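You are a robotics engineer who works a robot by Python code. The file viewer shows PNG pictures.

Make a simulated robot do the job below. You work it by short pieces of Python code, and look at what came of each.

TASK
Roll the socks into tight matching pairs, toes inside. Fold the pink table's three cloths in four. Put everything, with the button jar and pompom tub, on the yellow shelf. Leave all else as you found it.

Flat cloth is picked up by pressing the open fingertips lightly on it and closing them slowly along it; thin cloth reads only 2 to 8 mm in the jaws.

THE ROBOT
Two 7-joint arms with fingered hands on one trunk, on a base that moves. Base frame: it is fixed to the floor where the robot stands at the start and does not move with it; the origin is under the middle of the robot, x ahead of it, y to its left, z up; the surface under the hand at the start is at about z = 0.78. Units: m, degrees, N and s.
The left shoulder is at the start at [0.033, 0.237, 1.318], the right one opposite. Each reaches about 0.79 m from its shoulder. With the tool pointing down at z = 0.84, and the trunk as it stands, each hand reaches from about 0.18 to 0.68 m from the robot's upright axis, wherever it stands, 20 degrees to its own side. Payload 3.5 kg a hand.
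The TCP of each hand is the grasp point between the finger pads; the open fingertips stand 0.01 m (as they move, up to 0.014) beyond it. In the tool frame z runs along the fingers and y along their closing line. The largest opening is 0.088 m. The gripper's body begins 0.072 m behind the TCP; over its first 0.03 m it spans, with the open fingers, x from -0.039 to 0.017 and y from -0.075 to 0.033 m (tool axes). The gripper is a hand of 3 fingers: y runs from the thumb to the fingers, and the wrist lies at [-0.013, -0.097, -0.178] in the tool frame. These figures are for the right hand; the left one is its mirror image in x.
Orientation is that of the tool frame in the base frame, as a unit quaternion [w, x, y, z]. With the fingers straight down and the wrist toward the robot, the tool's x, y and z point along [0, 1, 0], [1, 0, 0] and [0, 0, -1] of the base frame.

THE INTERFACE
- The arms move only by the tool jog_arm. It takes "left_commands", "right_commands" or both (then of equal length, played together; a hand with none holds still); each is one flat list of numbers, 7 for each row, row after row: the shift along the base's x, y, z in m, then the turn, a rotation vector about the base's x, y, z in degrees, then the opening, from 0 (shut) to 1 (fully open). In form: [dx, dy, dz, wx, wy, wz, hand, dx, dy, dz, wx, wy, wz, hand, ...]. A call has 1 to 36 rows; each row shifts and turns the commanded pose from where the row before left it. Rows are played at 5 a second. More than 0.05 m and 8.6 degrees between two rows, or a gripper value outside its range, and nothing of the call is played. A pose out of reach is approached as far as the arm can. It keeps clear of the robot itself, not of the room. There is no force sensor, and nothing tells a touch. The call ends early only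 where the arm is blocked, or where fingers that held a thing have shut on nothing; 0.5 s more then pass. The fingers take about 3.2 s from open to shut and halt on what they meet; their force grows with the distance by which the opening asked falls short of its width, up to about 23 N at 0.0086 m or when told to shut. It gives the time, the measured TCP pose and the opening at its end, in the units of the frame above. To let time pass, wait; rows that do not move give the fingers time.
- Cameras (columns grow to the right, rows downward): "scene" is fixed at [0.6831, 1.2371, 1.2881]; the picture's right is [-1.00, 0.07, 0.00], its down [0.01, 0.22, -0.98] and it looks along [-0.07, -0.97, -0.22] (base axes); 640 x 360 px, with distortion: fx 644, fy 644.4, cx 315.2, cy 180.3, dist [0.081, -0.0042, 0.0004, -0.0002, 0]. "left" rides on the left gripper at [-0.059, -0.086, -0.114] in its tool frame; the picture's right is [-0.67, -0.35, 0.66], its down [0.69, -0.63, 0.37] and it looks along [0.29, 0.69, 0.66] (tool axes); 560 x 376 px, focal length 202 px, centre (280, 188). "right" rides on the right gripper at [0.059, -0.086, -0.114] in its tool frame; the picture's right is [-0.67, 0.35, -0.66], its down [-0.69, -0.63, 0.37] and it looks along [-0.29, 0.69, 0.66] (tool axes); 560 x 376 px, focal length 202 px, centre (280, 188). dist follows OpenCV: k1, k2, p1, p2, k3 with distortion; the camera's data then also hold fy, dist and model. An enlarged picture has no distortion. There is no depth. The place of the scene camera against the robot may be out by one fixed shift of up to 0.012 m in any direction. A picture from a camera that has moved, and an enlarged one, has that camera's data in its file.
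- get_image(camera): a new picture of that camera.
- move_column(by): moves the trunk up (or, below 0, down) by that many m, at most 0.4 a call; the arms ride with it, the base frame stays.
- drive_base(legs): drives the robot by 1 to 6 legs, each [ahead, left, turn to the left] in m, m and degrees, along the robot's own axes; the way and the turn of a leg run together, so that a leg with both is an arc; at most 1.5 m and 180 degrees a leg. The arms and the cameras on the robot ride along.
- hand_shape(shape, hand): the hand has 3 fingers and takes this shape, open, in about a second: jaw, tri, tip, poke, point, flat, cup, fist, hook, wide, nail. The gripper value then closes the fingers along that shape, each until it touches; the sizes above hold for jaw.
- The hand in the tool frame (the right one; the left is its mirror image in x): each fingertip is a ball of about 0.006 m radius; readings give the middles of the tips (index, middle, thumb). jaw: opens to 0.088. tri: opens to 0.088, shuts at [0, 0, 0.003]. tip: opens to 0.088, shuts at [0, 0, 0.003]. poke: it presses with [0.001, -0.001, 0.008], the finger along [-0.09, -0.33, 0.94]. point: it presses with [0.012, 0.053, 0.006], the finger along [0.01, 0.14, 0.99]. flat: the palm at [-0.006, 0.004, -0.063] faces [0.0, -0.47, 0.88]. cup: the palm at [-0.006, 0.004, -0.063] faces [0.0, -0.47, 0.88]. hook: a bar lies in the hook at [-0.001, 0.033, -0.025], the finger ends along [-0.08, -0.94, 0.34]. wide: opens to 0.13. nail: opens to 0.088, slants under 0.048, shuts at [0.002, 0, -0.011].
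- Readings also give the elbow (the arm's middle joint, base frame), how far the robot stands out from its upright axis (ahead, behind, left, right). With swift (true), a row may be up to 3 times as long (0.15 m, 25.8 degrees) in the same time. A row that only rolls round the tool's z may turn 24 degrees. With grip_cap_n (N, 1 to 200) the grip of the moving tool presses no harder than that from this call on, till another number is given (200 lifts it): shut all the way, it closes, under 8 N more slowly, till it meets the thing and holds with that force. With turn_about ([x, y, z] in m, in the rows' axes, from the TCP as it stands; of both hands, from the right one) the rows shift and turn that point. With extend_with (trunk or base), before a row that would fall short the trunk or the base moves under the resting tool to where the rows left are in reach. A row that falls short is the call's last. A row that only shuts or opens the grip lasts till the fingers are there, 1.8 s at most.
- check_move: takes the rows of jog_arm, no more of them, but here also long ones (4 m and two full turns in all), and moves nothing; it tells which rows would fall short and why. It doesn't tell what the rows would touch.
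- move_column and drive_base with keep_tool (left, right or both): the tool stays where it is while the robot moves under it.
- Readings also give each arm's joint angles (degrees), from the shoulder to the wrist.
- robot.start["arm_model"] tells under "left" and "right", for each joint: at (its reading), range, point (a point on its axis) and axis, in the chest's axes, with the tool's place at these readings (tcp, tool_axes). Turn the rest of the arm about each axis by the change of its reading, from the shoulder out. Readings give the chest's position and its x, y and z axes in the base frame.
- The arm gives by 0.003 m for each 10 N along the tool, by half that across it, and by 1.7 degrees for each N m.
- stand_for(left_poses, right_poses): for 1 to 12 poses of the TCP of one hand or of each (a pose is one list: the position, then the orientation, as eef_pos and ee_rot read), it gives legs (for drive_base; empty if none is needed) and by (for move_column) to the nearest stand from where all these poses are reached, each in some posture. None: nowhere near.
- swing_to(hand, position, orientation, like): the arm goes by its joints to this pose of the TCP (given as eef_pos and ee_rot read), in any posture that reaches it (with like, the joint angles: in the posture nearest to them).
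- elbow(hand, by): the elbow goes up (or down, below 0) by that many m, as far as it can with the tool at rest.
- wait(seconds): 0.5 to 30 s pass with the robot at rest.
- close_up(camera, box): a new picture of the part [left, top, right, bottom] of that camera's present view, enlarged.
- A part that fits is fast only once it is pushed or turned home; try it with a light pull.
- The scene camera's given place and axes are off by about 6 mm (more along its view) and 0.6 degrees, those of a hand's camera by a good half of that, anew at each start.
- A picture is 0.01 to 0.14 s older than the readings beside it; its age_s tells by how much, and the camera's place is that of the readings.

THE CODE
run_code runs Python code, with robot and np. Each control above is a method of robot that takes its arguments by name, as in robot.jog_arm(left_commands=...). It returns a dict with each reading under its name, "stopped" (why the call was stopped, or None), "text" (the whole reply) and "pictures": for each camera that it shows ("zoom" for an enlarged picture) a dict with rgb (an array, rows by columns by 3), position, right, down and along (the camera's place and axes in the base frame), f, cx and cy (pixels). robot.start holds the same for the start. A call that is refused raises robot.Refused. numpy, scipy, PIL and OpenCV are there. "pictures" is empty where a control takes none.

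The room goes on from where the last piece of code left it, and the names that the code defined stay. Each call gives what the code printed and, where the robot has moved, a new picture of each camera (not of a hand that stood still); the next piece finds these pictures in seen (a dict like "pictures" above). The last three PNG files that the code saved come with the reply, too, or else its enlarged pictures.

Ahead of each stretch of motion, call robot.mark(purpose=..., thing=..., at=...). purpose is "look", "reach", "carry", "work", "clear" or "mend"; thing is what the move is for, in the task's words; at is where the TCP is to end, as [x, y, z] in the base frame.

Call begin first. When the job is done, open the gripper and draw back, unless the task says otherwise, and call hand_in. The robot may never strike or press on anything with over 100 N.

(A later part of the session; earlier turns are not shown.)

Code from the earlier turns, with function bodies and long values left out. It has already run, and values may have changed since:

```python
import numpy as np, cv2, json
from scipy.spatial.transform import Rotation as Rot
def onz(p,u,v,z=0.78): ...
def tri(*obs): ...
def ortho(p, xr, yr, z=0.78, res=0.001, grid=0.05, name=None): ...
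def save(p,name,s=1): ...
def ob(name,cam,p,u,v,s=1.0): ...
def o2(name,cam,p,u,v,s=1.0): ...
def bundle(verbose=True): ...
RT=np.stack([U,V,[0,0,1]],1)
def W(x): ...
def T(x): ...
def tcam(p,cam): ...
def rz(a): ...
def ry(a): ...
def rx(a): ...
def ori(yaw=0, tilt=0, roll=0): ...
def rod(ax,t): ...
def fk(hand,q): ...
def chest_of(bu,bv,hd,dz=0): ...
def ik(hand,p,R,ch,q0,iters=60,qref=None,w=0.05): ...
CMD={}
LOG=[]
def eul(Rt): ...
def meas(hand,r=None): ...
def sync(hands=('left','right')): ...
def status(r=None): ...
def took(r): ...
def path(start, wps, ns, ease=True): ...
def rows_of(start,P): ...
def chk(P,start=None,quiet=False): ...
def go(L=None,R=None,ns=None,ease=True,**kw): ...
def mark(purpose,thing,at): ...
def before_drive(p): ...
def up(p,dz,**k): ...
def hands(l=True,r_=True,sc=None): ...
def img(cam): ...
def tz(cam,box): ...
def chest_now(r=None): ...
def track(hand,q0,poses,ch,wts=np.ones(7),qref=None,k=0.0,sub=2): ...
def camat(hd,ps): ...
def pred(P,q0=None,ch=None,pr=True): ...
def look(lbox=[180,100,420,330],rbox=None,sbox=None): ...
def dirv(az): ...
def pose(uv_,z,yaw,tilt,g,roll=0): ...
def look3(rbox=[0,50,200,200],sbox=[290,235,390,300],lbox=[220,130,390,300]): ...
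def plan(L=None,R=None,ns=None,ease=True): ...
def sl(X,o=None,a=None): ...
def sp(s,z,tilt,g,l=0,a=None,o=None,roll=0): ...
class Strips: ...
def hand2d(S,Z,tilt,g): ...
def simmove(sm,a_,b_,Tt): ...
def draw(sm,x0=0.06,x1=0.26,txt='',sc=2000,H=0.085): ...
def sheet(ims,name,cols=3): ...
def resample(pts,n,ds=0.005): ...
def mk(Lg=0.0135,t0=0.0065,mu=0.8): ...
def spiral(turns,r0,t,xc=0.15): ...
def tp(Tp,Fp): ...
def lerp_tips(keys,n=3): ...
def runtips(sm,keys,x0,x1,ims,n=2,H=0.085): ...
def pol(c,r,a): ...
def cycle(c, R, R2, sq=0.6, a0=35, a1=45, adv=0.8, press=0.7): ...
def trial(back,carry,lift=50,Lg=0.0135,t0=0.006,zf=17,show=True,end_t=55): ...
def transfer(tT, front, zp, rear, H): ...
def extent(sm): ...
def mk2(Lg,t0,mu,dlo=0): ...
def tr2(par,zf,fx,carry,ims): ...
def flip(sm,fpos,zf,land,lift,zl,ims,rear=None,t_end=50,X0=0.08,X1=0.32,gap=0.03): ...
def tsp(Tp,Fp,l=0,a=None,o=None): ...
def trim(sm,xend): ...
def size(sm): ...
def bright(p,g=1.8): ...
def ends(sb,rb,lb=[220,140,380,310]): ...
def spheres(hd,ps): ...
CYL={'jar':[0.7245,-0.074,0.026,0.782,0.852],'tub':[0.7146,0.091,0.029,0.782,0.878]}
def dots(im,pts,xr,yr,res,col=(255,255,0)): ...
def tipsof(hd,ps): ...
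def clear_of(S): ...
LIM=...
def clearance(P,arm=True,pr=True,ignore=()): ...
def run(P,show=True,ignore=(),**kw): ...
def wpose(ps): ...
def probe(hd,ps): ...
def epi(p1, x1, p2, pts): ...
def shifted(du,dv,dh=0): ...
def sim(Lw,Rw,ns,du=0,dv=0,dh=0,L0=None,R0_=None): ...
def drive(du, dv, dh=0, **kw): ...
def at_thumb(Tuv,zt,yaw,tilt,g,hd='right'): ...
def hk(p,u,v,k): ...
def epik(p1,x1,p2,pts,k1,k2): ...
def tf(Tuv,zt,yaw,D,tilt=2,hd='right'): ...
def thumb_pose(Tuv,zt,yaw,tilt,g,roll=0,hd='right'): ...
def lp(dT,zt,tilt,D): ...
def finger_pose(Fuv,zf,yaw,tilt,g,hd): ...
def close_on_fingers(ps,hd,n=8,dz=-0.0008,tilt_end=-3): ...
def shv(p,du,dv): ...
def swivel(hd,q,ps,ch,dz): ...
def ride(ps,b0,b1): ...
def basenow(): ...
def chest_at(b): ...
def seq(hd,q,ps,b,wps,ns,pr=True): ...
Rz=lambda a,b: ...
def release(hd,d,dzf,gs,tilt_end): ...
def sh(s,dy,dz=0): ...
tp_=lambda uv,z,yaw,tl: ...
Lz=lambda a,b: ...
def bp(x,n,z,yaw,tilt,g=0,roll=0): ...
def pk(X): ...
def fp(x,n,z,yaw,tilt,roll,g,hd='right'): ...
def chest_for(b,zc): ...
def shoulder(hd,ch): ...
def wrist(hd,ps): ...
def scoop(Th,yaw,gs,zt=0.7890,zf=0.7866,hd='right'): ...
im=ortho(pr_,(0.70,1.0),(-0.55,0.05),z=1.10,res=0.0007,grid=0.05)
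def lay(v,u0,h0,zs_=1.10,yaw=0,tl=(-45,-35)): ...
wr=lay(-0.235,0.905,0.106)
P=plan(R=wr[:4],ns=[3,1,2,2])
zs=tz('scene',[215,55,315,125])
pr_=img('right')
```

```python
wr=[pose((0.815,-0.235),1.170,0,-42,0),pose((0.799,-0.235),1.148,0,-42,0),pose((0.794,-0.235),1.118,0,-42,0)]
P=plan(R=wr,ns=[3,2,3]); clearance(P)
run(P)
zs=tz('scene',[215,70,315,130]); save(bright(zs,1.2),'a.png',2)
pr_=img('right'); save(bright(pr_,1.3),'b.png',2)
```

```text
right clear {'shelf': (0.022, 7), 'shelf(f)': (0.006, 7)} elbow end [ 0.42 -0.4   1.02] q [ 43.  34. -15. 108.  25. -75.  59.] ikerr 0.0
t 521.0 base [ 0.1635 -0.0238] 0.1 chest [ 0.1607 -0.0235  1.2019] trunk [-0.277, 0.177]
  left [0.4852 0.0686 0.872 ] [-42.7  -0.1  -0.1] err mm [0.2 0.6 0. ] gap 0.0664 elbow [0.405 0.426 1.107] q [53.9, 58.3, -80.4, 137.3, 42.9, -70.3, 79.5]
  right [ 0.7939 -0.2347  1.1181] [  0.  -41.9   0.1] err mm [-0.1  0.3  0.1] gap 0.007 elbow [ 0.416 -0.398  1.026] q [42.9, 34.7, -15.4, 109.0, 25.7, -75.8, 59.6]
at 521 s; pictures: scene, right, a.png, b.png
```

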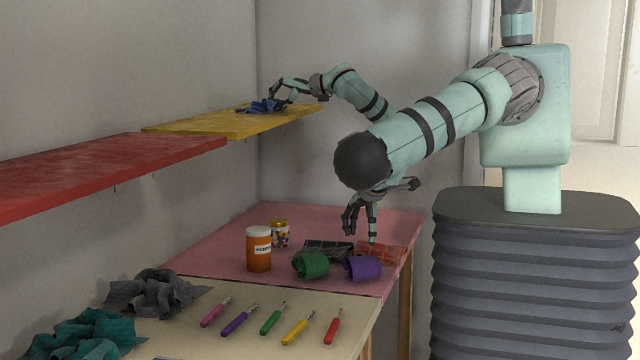

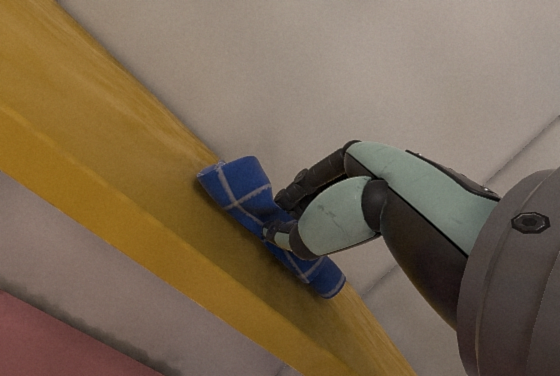

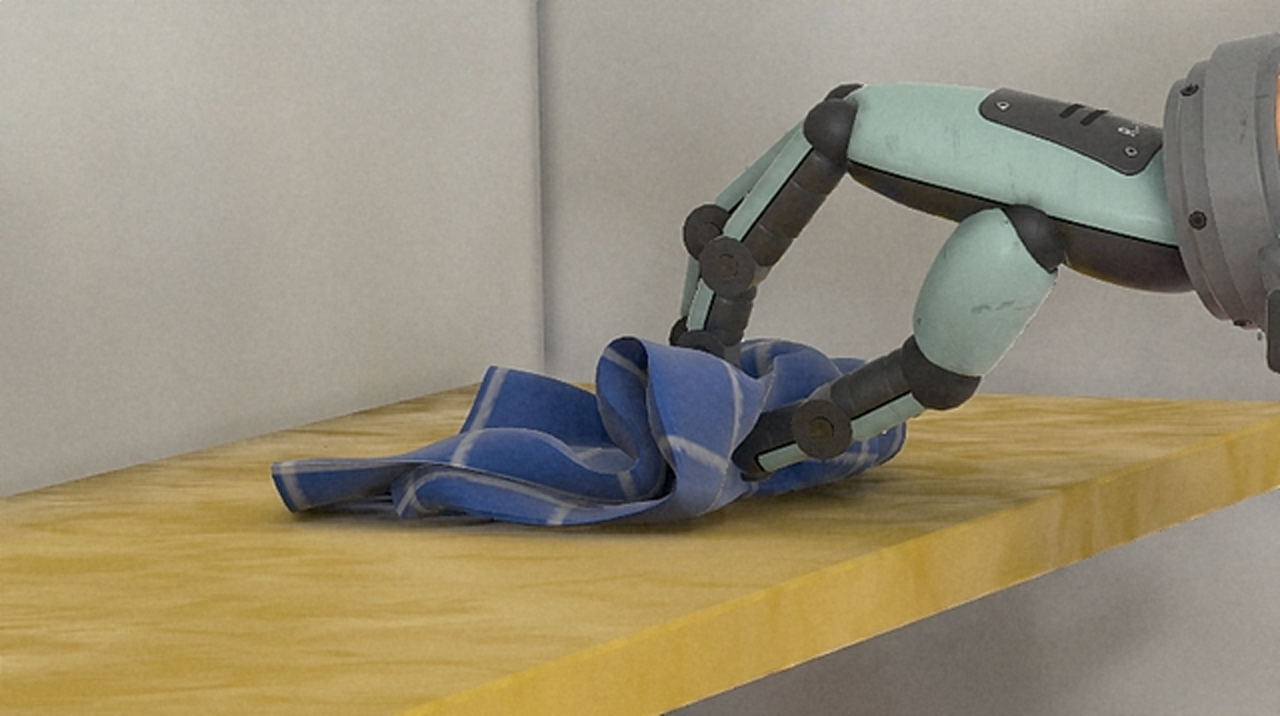

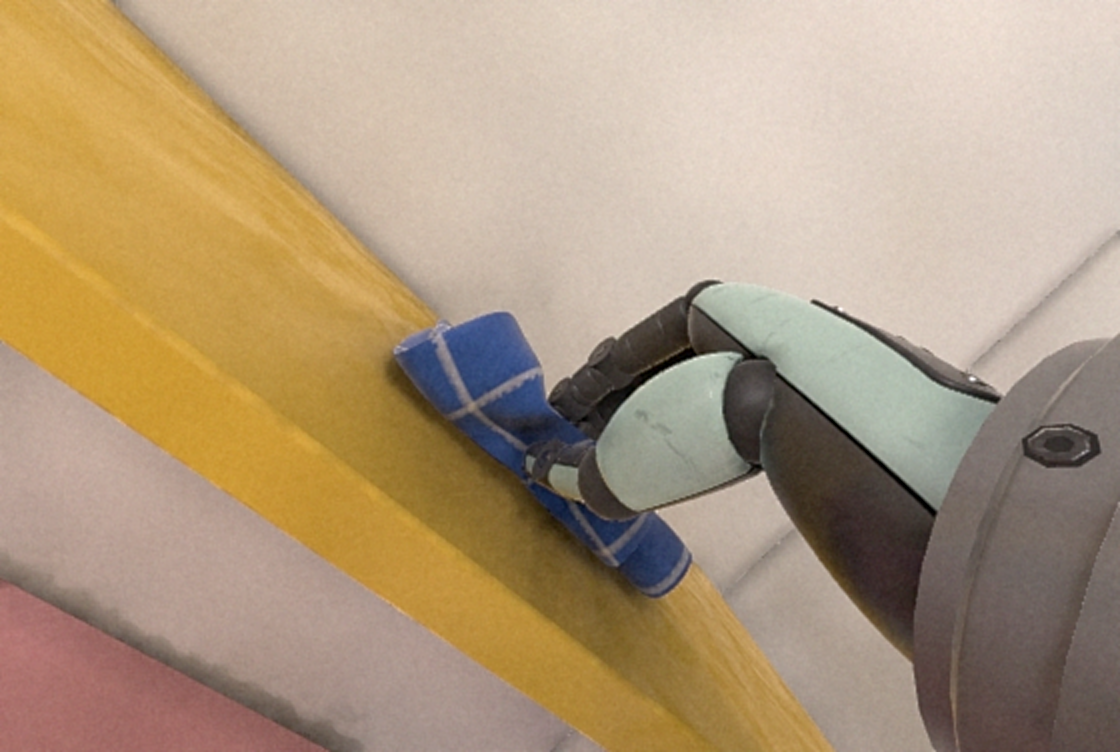

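```python
Fz=tipsof('right',CMD['right'])[:2].mean(0); print(Fz)
seqs=[(0.10,-35,0.800,1.120),(0.17,-28,0.799,1.121),(0.24,-21,0.798,1.122),(0.31,-15,0.796,1.123),(0.38,-9,0.793,1.124),(0.44,-3,0.787,1.124)]
Pn=[finger_pose((u,Fz[1]),z,0,tl,g,'right') for g,tl,u,z in seqs]
for p in Pn: print(tipsof('right',p)[2].round(4))
P={'right':np.array(Pn)}; clearance(P)
mark('clear','blue cloth',Pn[-1])
run(P)
zs=tz('scene',[215,70,315,130]); save(bright(zs,1.2),'a.png',2)
pr_=img('right'); save(bright(pr_,1.3),'b.png',2)
```

```text
[ 0.8005 -0.237   1.1198]
[ 0.7824 -0.235   1.1089]
[ 0.7747 -0.235   1.1092]
[ 0.7667 -0.235   1.1111]
[ 0.7578 -0.235   1.1138]
[ 0.748  -0.235   1.1179]
[ 0.7363 -0.235   1.1223]
right clear {'shelf': (0.025, 0), 'shelf(f)': (0.002, 0)} elbow end [ 0.48 -0.36  1.1 ] q [  62.   31.   -9.   93.   76. -130.   72.] ikerr 0.0
t 522.7 base [ 0.1635 -0.0238] 0.1 chest [ 0.1611 -0.0231  1.2018] trunk [-0.277, 0.177]
  left [0.4852 0.0688 0.8719] [-42.7  -0.1  -0.2] err mm [ 0.2  0.8 -0.1] gap 0.0664 elbow [0.405 0.426 1.107] q [53.8, 58.3, -80.4, 137.4, 42.8, -70.4, 79.6]
  right [ 0.761  -0.2345  1.126 ] [ 0.3 -2.9 -0.1] err mm [-0.5  0.5  0.3] gap 0.0362 elbow [ 0.481 -0.357  1.097] q [61.9, 30.9, -8.7, 93.4, 76.5, -131.6, 73.2]
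at 523 s; pictures: scene, right, a.png, b.png
```

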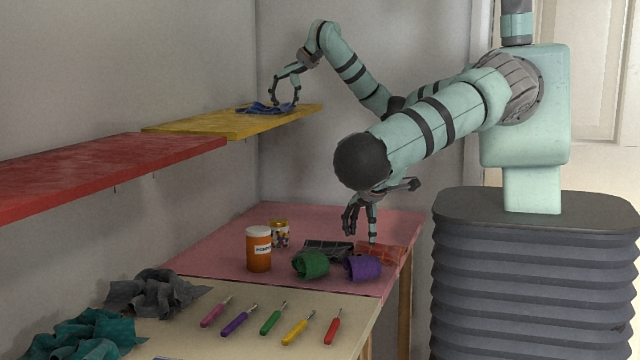

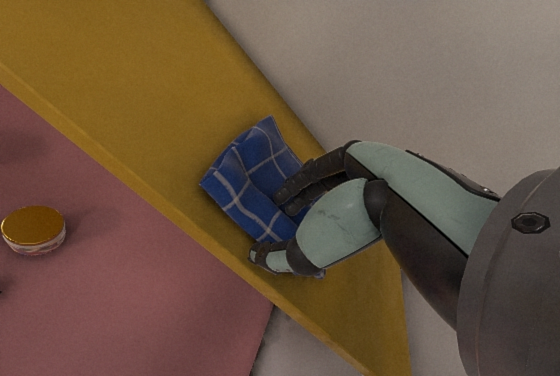

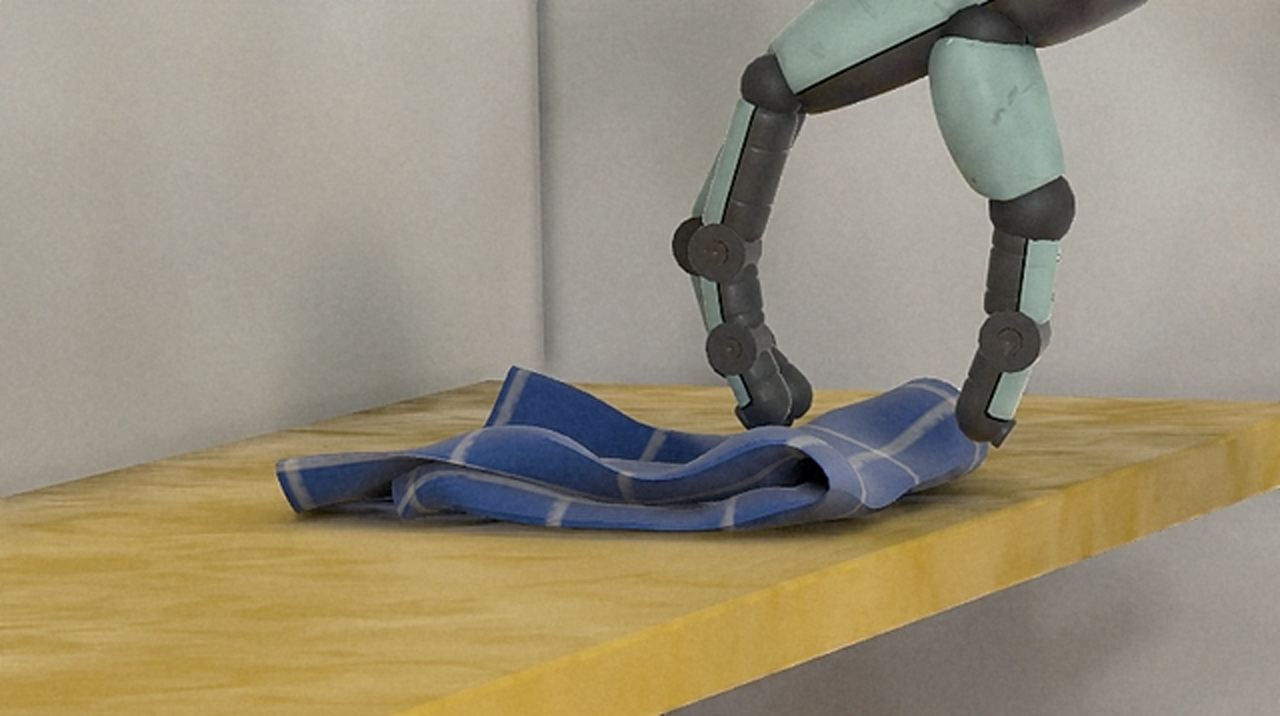

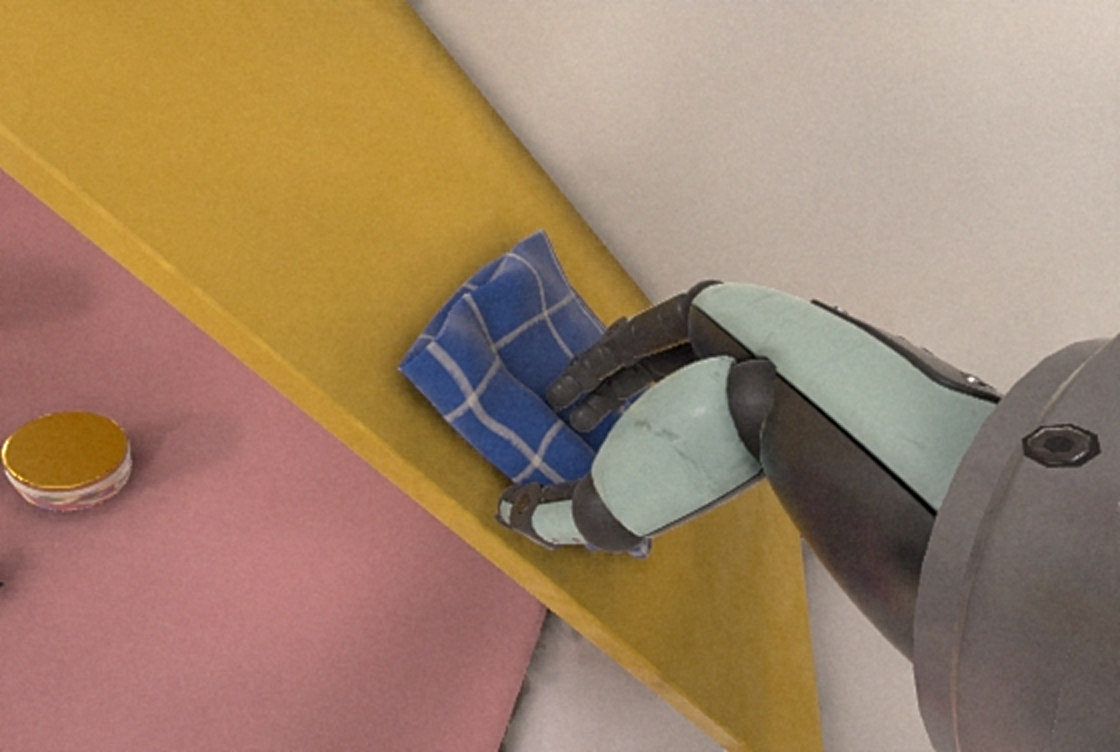

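```python
wr=[finger_pose((0.779,-0.242),1.120,0,2,0.42,'right'),finger_pose((0.773,-0.246),1.1085,0,4,0.40,'right'),finger_pose((0.773,-0.246),1.1085,0,4,0.40,'right'),finger_pose((0.780,-0.25),1.135,0,1,0.33,'right'),pose((0.81,-0.275),1.185,-2,-8,0.15)]
P=plan(R=wr,ns=[1,2,1,2,4]); clearance(P)
mark('work','blue cloth',wr[1])
run(P)
zs=tz('scene',[215,70,315,130]); save(bright(zs,1.2),'a.png',2)
pr_=img('right'); zr=tz('right',[140,170,360,360]); save(bright(zr,1.5),'b.png',2)
im=ortho(pr_,(0.72,0.96),(-0.36,-0.12),z=1.105,res=0.00035,grid=0.05); save(bright(im,1.4),'c.png')
```

```text
right clear {'shelf(f)': (0.002, 2)} elbow end [ 0.5  -0.36  1.15] q [  71.   34.   -6.   79.   68. -120.   59.] ikerr 0.0
t 525.2 base [ 0.1635 -0.0238] 0.1 chest [ 0.1612 -0.0234  1.2018] trunk [-0.277, 0.177]
  left [0.4851 0.0686 0.872 ] [-42.7  -0.1  -0.2] err mm [0.1 0.6 0. ] gap 0.0664 elbow [0.405 0.426 1.107] q [53.8, 58.4, -80.4, 137.4, 42.8, -70.4, 79.6]
  right [ 0.81   -0.2746  1.1849] [-1.9 -7.8  0. ] err mm [-0.   0.4 -0.1] gap 0.0151 elbow [ 0.497 -0.36   1.148] q [70.9, 34.4, -7.0, 79.5, 69.5, -120.4, 60.7]
at 525 s; pictures: scene, right, a.png, b.png, c.png
```

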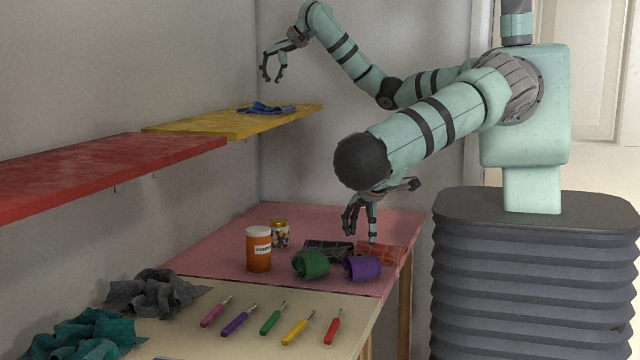

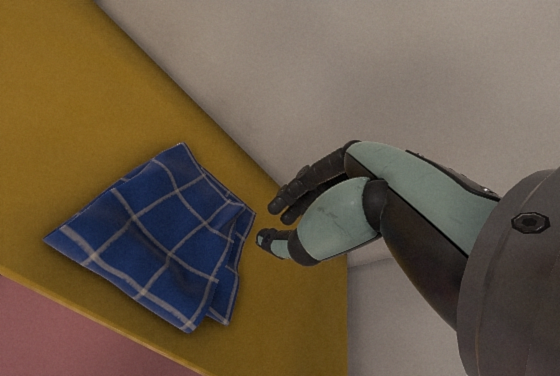

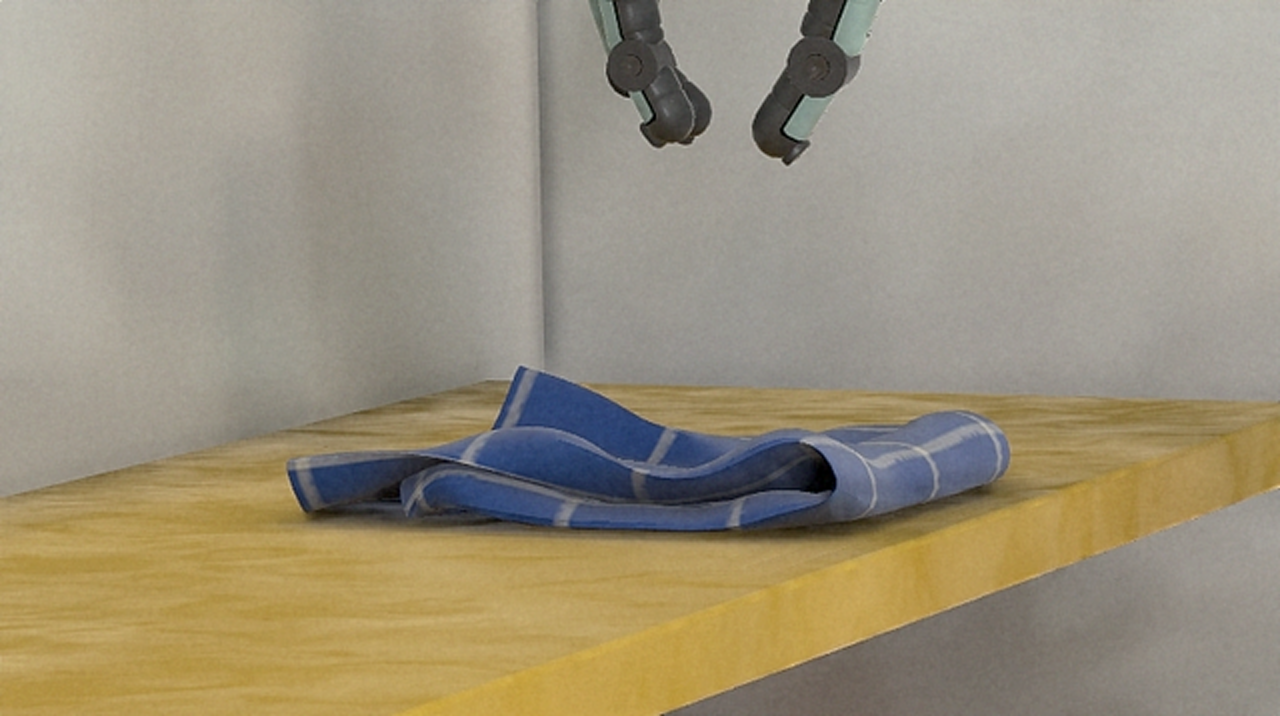

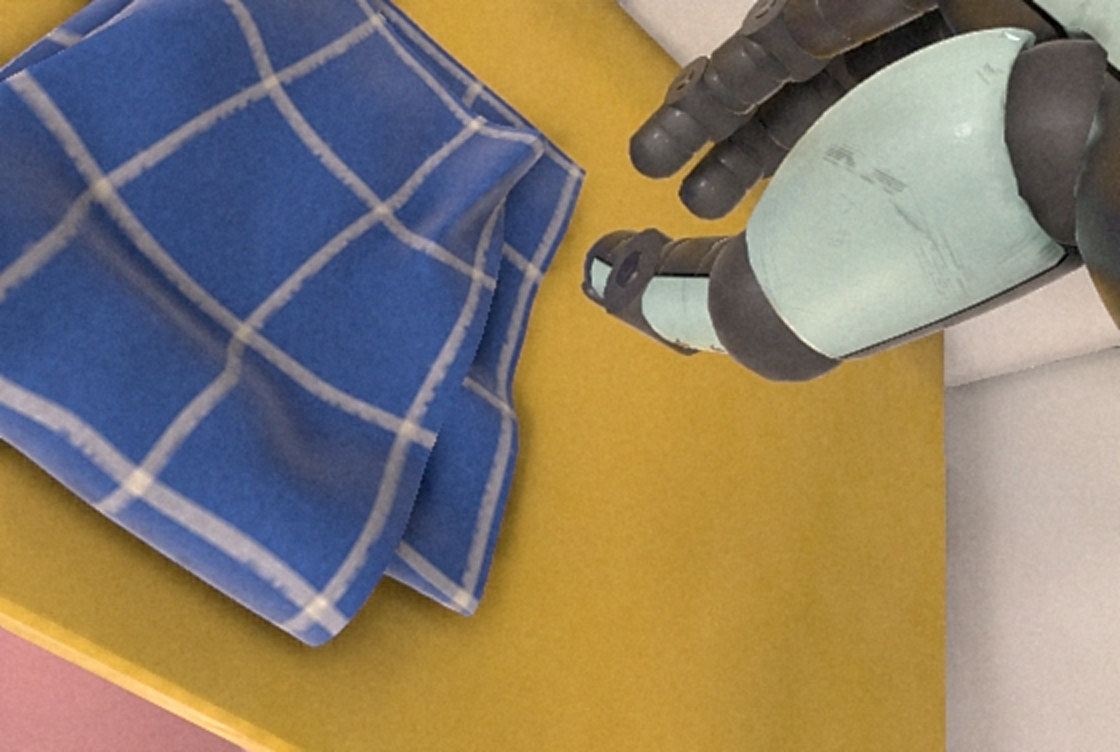

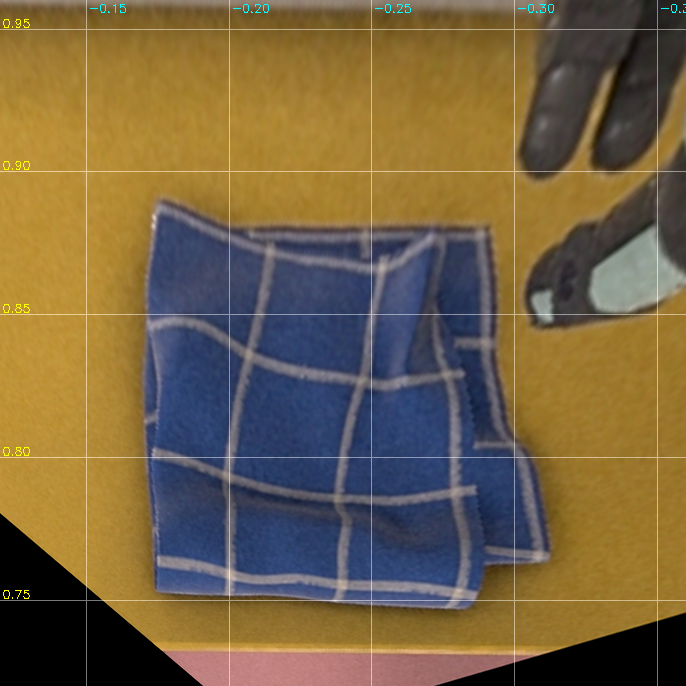

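```python
X,e=tri(hk(zr,540,142,2),hk(zs,522,367,2)); print('tip',X.round(3),e)
X2,e=tri(hk(zr,488,282,2),hk(zs,668,430,2)); print('stripe end',X2.round(3),e)
X3,e=tri(hk(zr,318,645,2),hk(zs,1003,430,2)); print('fold corner',X3.round(3),e)
print(onz(zr,240,62,1.108).round(3))
wr=[finger_pose((X[0]-0.008,X[1]+0.022),1.142,-2,-3,0.15,'right'),finger_pose((X[0]-0.005,X[1]+0.014),1.125,-2,2,0.15,'right'),finger_pose((X[0]-0.003,X[1]-0.002),1.117,-2,3,0.15,'right'),finger_pose((X[0]-0.002,X[1]-0.012),1.108,-2,3,0.15,'right')]
wr+=[wr[-1],up(wr[-1],0.02),pose((0.80,-0.275),1.18,-8,-3,0.2)]
P=plan(R=wr,ns=[3,2,2,2,1,2,3]); clearance(P); chk(P)
```

```text
tip [ 0.858 -0.267  1.127] [0.0003, 0.0003]
stripe end [ 0.826 -0.278  1.112] [0.0012, 0.0012]
fold corner [ 0.746 -0.28   1.115] [0.0005, 0.0005]
[ 0.865 -0.255  1.108]
right clear {'shelf': (0.043, 8), 'shelf(f)': (0.002, 9)} elbow end [ 0.5  -0.35  1.15] q [  72.   33.   -7.   77.   71. -129.   70.] ikerr 0.0
right 15 rows, max step 0.0277 3.9
every row is in reach
at 525 s; pictures: scene
```

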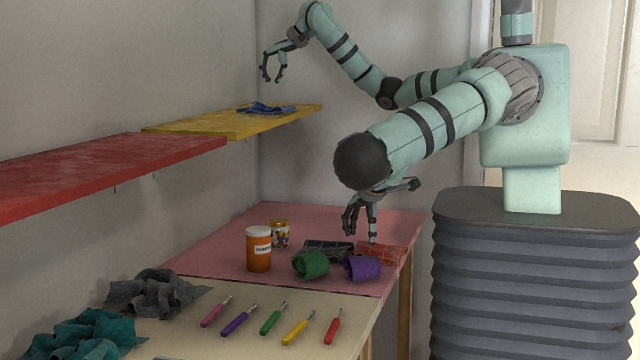

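```python
wr=[finger_pose((0.850,-0.254),1.143,-2,-2,0.15,'right'),finger_pose((0.851,-0.258),1.127,-2,3,0.15,'right'),finger_pose((0.853,-0.265),1.1072,-2,5,0.15,'right'),finger_pose((0.865,-0.266),1.1068,-2,5,0.15,'right')]
wr+=[up(wr[-1],0.022),pose((0.79,-0.27),1.18,-12,-3,0.3)]
P=plan(R=wr,ns=[3,1,2,3,2,4]); clearance(P)
mark('work','blue cloth',wr[3])
run(P)
zs=tz('scene',[215,70,315,130]); save(bright(zs,1.2),'a.png',2)
pr_=img('right'); zr=tz('right',[40,100,340,360]); save(bright(zr,1.5),'b.png',2)
im=ortho(pr_,(0.72,0.96),(-0.36,-0.12),z=1.108,res=0.00035,grid=0.05); save(bright(im,1.4),'c.png')
```

```text
right clear {'shelf': (0.043, 8), 'shelf(f)': (0.0, 6)} elbow end [ 0.5  -0.34  1.15] q [  72.   32.   -7.   81.   72. -135.   78.] ikerr 0.0
t 528.7 base [ 0.1635 -0.0238] 0.1 chest [ 0.1612 -0.0232  1.2019] trunk [-0.277, 0.177]
  left [0.4853 0.0688 0.872 ] [-42.7  -0.1  -0.2] err mm [0.3 0.8 0. ] gap 0.0664 elbow [0.405 0.426 1.107] q [53.9, 58.4, -80.4, 137.4, 42.9, -70.3, 79.5]
  right [ 0.7902 -0.2698  1.1803] [-11.9  -3.1   0.1] err mm [0.2 0.2 0.3] gap 0.0235 elbow [ 0.501 -0.343  1.145] q [71.7, 31.1, -6.2, 81.3, 72.2, -136.5, 78.4]
at 529 s; pictures: scene, right, a.png, b.png, c.png
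```

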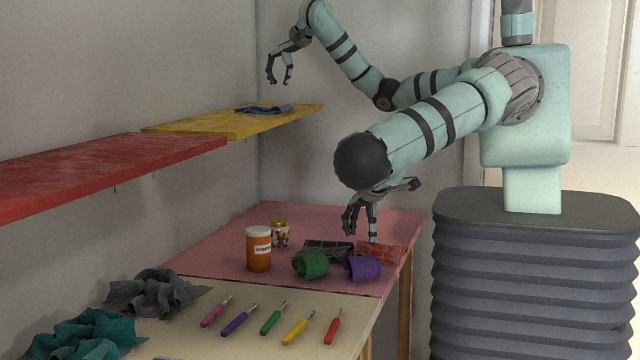

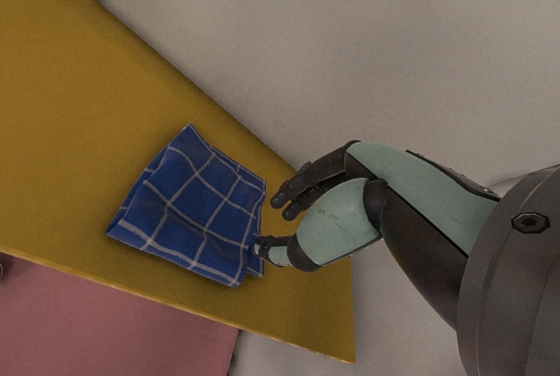

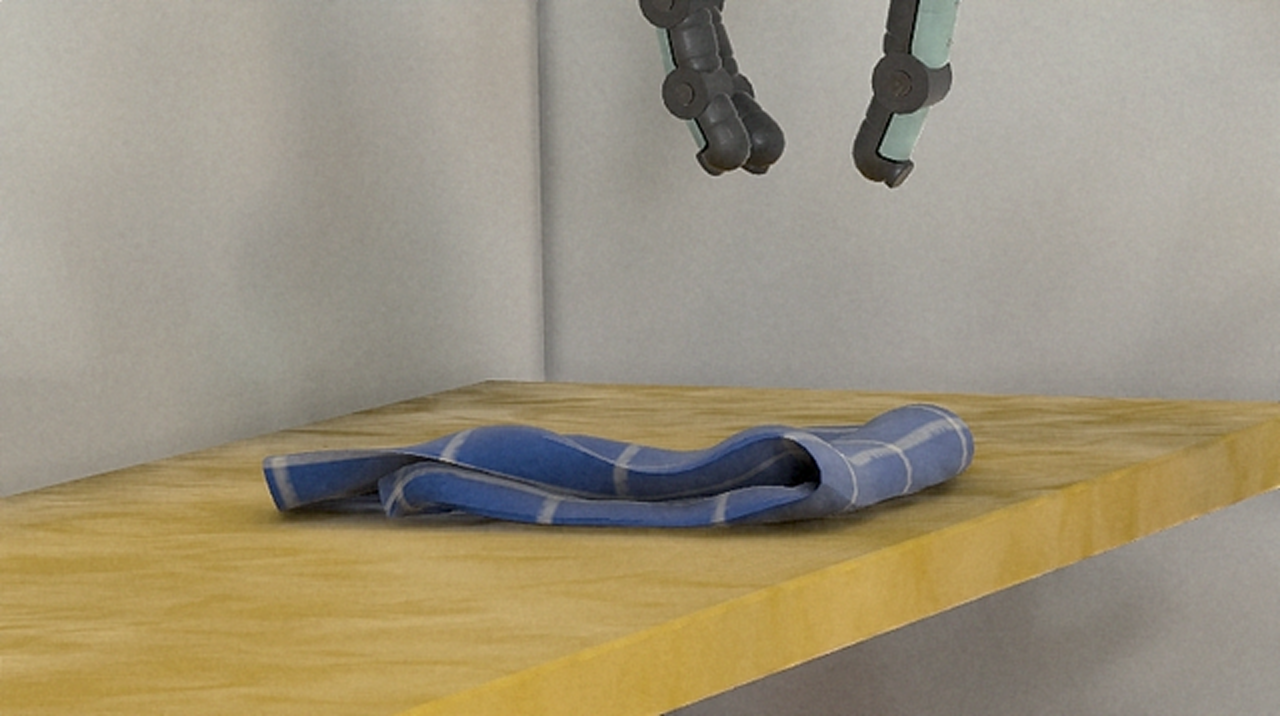

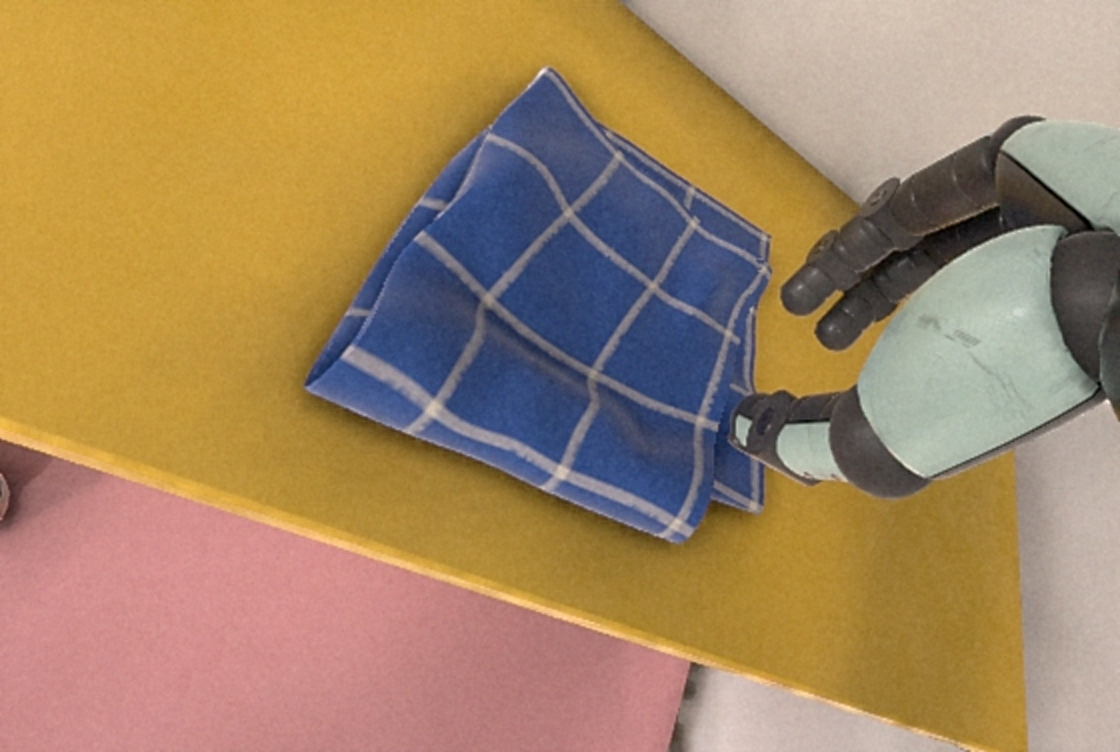

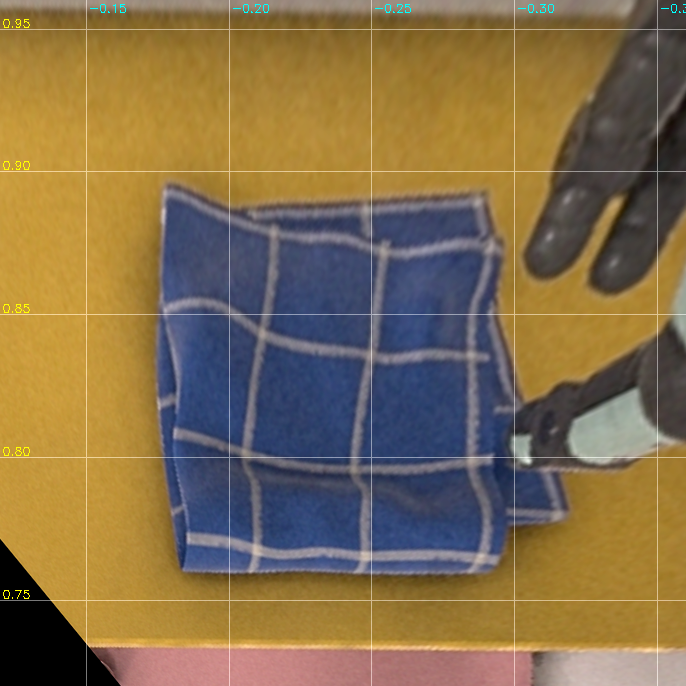

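```python
CYL['blue']=[0.828,-0.245,0.08,1.10,1.122]; LIM['blue']=0.004
pl=img('left')
ur,vr=(0.40,0.68),(-0.04,0.20)
im=ortho(pl,ur,vr,z=0.806,res=0.0004,grid=0.02); im=dots(im,tipsof('left',CMD['left']),ur,vr,0.0004); save(bright(im,1.3),'a.png')
zs=tz('scene',[280,235,400,295]); save(bright(zs,1.4),'b.png',2)
pr_=img('right')
```

```text
at 529 s; pictures: a.png, b.png
```

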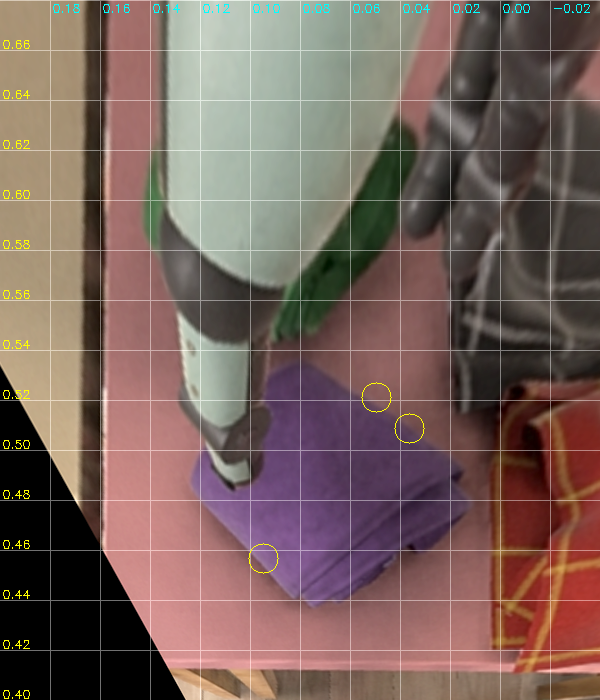

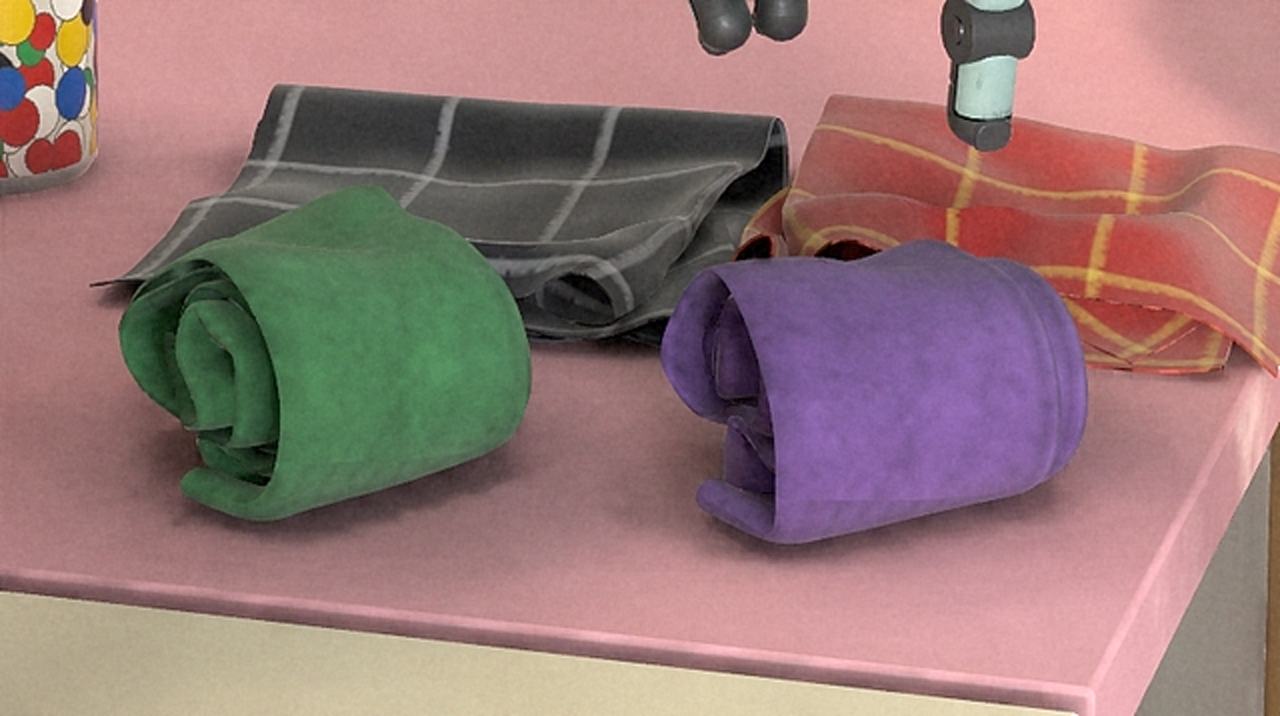

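```python
def ang(q):
    R=RT.T@Rot.from_quat([q[1],q[2],q[3],q[0]]).as_matrix(); y=R[:,1]; zt=R[:,2]
    return round(np.degrees(np.arctan2(y[1],y[0]))), round(np.degrees(np.arcsin(-y[2])))
for r in LOG:
    if 'left_eef_pos' in r and r['time_s']<215:
        print(r['time_s'],'L',T(r['left_eef_pos']).round(3),ang(r['left_ee_rot']),r['left_finger_gap'],'R',T(r['right_eef_pos']).round(3),ang(r['right_ee_rot']),r['right_finger_gap'])
```

```text
3.1 L [0.335 0.061 1.022] (-25, 0) 0.0435 R [0.589 0.023 1.022] (31, -10) 0.0432
5.1 L [ 0.455 -0.146  1.022] (-55, 0) 0.0435 R [ 0.655 -0.307  1.023] (0, -10) 0.0432
7.2 L [ 0.456 -0.147  0.903] (-55, 0) 0.0435 R [ 0.656 -0.307  0.903] (0, -10) 0.0432
9.4 L [ 0.487 -0.184  0.793] (-56, 0) 0.0278 R [ 0.709 -0.302  0.792] (0, 0) 0.0278
10.0 L [ 0.486 -0.184  0.791] (-56, 0) 0.0278 R [ 0.708 -0.302  0.791] (0, 0) 0.0273
12.5 L [ 0.487 -0.184  0.791] (-56, 0) 0.0003 R [ 0.708 -0.302  0.79 ] (0, 0) 0.0062
17.2 L [ 0.488 -0.189  0.791] (-56, -3) 0.0308 R [ 0.708 -0.301  0.791] (0, 0) 0.0016
19.0 L [ 0.494 -0.197  0.789] (-56, -3) 0.0057 R [ 0.708 -0.302  0.791] (0, 0) 0.0016
23.1 L [0.495 0.085 0.88 ] (-55, -3) 0.0016 R [ 0.685 -0.012  0.881] (0, -10) 0.0016
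25.8 L [0.495 0.108 0.798] (-55, -3) 0.0016 R [0.699 0.011 0.799] (0, -10) 0.0016
30.2 L [0.482 0.119 0.838] (-55, -3) 0.0365 R [ 0.55  -0.136  0.919] (25, 0) 0.0281
31.2 L [0.482 0.119 0.838] (-55, -3) 0.0365 R [ 0.55  -0.136  0.919] (25, 0) 0.0281
32.7 L [0.49  0.122 0.793] (-54, -8) 0.0365 R [ 0.55  -0.136  0.919] (25, 0) 0.0281
34.5 L [0.501 0.108 0.789] (-54, -18) 0.0078 R [ 0.55  -0.136  0.919] (25, 0) 0.0281
37.7 L [0.529 0.069 0.804] (-54, 55) 0.0038 R [ 0.551 -0.136  0.919] (25, 0) 0.0281
41.3 L [0.522 0.079 0.848] (-54, -15) 0.0475 R [ 0.551 -0.136  0.919] (25, 0) 0.0281
43.3 L [0.491 0.115 0.791] (-54, -5) 0.0227 R [ 0.55  -0.136  0.919] (25, 0) 0.0281
44.8 L [0.498 0.107 0.788] (-54, -15) 0.0065 R [ 0.551 -0.136  0.919] (25, 0) 0.0281
47.9 L [0.545 0.05  0.805] (-54, 35) 0.0019 R [ 0.55  -0.136  0.919] (25, 0) 0.0281
51.5 L [0.495 0.112 0.793] (-54, -8) 0.0354 R [ 0.55  -0.136  0.919] (25, 0) 0.0281
53.4 L [0.503 0.101 0.793] (-54, -18) 0.0 R [ 0.55  -0.136  0.919] (25, 0) 0.0281
59.0 L [0.536 0.06  0.802] (-54, 45) 0.0 R [ 0.551 -0.137  0.919] (25, 0) 0.0281
63.4 L [0.533 0.064 0.844] (-54, -22) 0.0594 R [ 0.551 -0.136  0.919] (25, 0) 0.0281
66.1 L [0.507 0.092 0.791] (-54, -6) 0.027 R [ 0.55  -0.136  0.919] (25, 0) 0.0281
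67.6 L [0.514 0.084 0.789] (-54, -16) 0.0111 R [ 0.55  -0.136  0.919] (25, 0) 0.0281
69.2 L [0.528 0.07  0.827] (-54, 7) 0.0062 R [ 0.55  -0.136  0.919] (25, 0) 0.0281
71.9 L [0.569 0.021 0.812] (-54, 42) 0.0035 R [ 0.551 -0.137  0.919] (25, 0) 0.0281
73.9 L [ 0.587 -0.002  0.811] (-54, 30) 0.0132 R [ 0.551 -0.137  0.919] (25, 0) 0.0281
77.0 L [0.542 0.048 0.794] (-54, -10) 0.0351 R [ 0.55  -0.136  0.919] (25, 0) 0.0281
79.4 L [0.553 0.032 0.795] (-54, -35) 0.0122 R [ 0.551 -0.136  0.919] (25, 0) 0.0281
81.7 L [0.588 0.008 0.839] (-34, 22) 0.0084 R [ 0.551 -0.137  0.919] (25, 0) 0.0281
84.5 L [ 0.62  -0.005  0.812] (-12, 46) 0.0059 R [ 0.551 -0.137  0.919] (25, 0) 0.0281
87.3 L [ 0.643 -0.006  0.807] (-8, 0) 0.0208 R [ 0.551 -0.136  0.919] (25, 0) 0.0281
90.0 L [ 0.593 -0.01   0.795] (-14, -10) 0.0424 R [ 0.55  -0.137  0.919] (25, 0) 0.0281
94.2 L [ 0.61  -0.015  0.797] (-14, -35) 0.0146 R [ 0.55  -0.137  0.919] (25, 0) 0.0281
97.0 L [0.534 0.076 0.818] (-36, -12) 0.0105 R [ 0.551 -0.136  0.919] (25, 0) 0.0281
99.2 L [0.598 0.062 0.816] (-14, 38) 0.01 R [ 0.551 -0.137  0.918] (25, 0) 0.0281
100.3 L [0.615 0.049 0.815] (-19, 52) 0.01 R [ 0.551 -0.137  0.918] (25, 0) 0.0281
103.1 L [0.593 0.051 0.814] (-14, 60) 0.01 R [ 0.551 -0.137  0.919] (25, 0) 0.0281
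106.3 L [0.63  0.043 0.812] (-13, 5) 0.0246 R [ 0.551 -0.136  0.919] (25, 0) 0.0281
109.6 L [0.581 0.059 0.799] (-15, -18) 0.0456 R [ 0.55  -0.136  0.919] (25, 0) 0.0281
112.1 L [0.595 0.055 0.8  ] (-15, -35) 0.0186 R [ 0.551 -0.136  0.919] (25, 0) 0.0281
115.4 L [0.586 0.085 0.841] (-31, 56) 0.0103 R [ 0.551 -0.137  0.919] (25, 0) 0.0281
118.3 L [0.62  0.065 0.816] (-31, 7) 0.0267 R [ 0.55  -0.136  0.919] (25, 0) 0.0281
121.0 L [0.587 0.04  0.876] (-42, 0) 0.0278 R [ 0.551 -0.136  0.919] (25, 0) 0.0281
121.9 L [0.587 0.04  0.876] (-42, 0) 0.0278 R [ 0.551 -0.136  0.918] (25, 0) 0.0281
124.8 L [ 0.493 -0.214  0.869] (-59, -4) 0.0278 R [ 0.674 -0.356  0.88 ] (-9, -6) 0.0262
127.2 L [ 0.492 -0.328  0.822] (-62, -4) 0.0278 R [ 0.702 -0.466  0.827] (-18, -4) 0.0262
128.4 L [ 0.49  -0.327  0.791] (-62, -4) 0.0284 R [ 0.701 -0.464  0.792] (-18, -4) 0.0265
130.1 L [ 0.497 -0.338  0.789] (-62, -10) 0.0111 R [ 0.693 -0.462  0.789] (-18, 0) 0.013
131.4 L [ 0.497 -0.319  0.832] (-62, -10) 0.0057 R [ 0.692 -0.438  0.832] (-16, 0) 0.0062
136.5 L [ 0.495 -0.033  0.798] (-60, -10) 0.0057 R [ 0.698 -0.151  0.799] (-16, -4) 0.0062
140.2 L [ 0.493 -0.015  0.794] (-61, -7) 0.03 R [ 0.674 -0.294  0.88 ] (1, -9) 0.027
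141.2 L [ 0.493 -0.015  0.794] (-61, -7) 0.03 R [ 0.674 -0.294  0.879] (1, -9) 0.027
143.0 L [ 0.499 -0.028  0.793] (-61, -17) 0.0 R [ 0.674 -0.294  0.88 ] (1, -9) 0.027
145.3 L [ 0.512 -0.05   0.828] (-61, 10) 0.0 R [ 0.675 -0.294  0.879] (1, -9) 0.027
147.0 L [ 0.539 -0.099  0.809] (-61, 42) 0.0 R [ 0.675 -0.295  0.879] (1, -9) 0.027
149.0 L [ 0.551 -0.122  0.809] (-61, 28) 0.0127 R [ 0.71  -0.386  0.864] (-12, -12) 0.027
152.1 L [ 0.526 -0.07   0.795] (-61, -9) 0.0394 R [ 0.71  -0.385  0.865] (-12, -12) 0.027
154.5 L [ 0.535 -0.086  0.793] (-61, -36) 0.0095 R [ 0.71  -0.385  0.865] (-12, -12) 0.027
156.9 L [ 0.55  -0.101  0.826] (-48, 22) 0.0089 R [ 0.71  -0.386  0.864] (-12, -12) 0.027
160.1 L [ 0.586 -0.135  0.813] (-19, 46) 0.0089 R [ 0.71  -0.386  0.864] (-12, -12) 0.027
163.1 L [ 0.618 -0.151  0.807] (-16, 0) 0.0308 R [ 0.71  -0.386  0.864] (-12, -12) 0.027
165.2 L [ 0.572 -0.128  0.838] (-24, -10) 0.0435 R [ 0.71  -0.386  0.864] (-12, -12) 0.027
166.5 L [ 0.572 -0.128  0.838] (-24, -10) 0.0435 R [ 0.71  -0.386  0.864] (-12, -12) 0.027
168.1 L [ 0.568 -0.127  0.796] (-32, -11) 0.0386 R [ 0.71  -0.386  0.865] (-12, -12) 0.027
170.8 L [ 0.584 -0.136  0.795] (-32, -35) 0.0097 R [ 0.71  -0.386  0.865] (-12, -12) 0.027
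173.0 L [ 0.597 -0.144  0.83 ] (-27, 20) 0.0086 R [ 0.71  -0.386  0.864] (-12, -12) 0.027
175.8 L [0.484 0.03  0.825] (-66, 30) 0.0086 R [ 0.71  -0.385  0.865] (-12, -12) 0.027
177.7 L [0.512 0.012 0.818] (-42, 54) 0.0086 R [ 0.71  -0.386  0.865] (-12, -12) 0.027
180.6 L [ 0.542 -0.01   0.812] (-38, 3) 0.0297 R [ 0.71  -0.385  0.865] (-12, -12) 0.027
183.2 L [0.507 0.023 0.844] (-45, -14) 0.0478 R [ 0.71  -0.385  0.864] (-12, -12) 0.027
184.8 L [0.502 0.025 0.799] (-46, -18) 0.0437 R [ 0.71  -0.385  0.864] (-12, -12) 0.027
187.7 L [0.513 0.012 0.798] (-46, -36) 0.0175 R [ 0.71  -0.385  0.865] (-12, -12) 0.027
189.9 L [0.517 0.008 0.84 ] (-44, 20) 0.0132 R [ 0.71  -0.386  0.864] (-12, -12) 0.027
193.4 L [0.477 0.071 0.824] (-43, 60) 0.0105 R [ 0.71  -0.386  0.864] (-12, -12) 0.027
197.3 L [0.514 0.038 0.816] (-41, 9) 0.0327 R [ 0.71  -0.385  0.865] (-12, -12) 0.027
199.1 L [ 0.56  -0.03   0.898] (-30, 0) 0.0373 R [ 0.709 -0.385  0.865] (-12, -12) 0.027
201.9 L [ 0.744 -0.136  0.902] (-33, -18) 0.0302 R [ 0.761 -0.304  0.905] (8, -18) 0.0319
203.1 L [ 0.744 -0.136  0.853] (-33, -18) 0.0302 R [ 0.76  -0.304  0.856] (8, -18) 0.0319
205.2 L [ 0.789 -0.17   0.8  ] (-22, -6) 0.0362 R [ 0.803 -0.299  0.792] (9, -6) 0.0275
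209.3 L [ 0.79  -0.17   0.795] (-22, -6) 0.0073 R [ 0.803 -0.299  0.789] (9, -6) 0.0051
210.6 L [ 0.759 -0.159  0.832] (-22, -10) 0.0073 R [ 0.771 -0.303  0.83 ] (9, -10) 0.0
214.0 L [ 0.759 -0.158  0.833] (-22, -10) 0.0073 R [ 0.82  -0.305  0.791] (14, -2) 0.0351
at 529 s; pictures: none, as the robot has not moved
```

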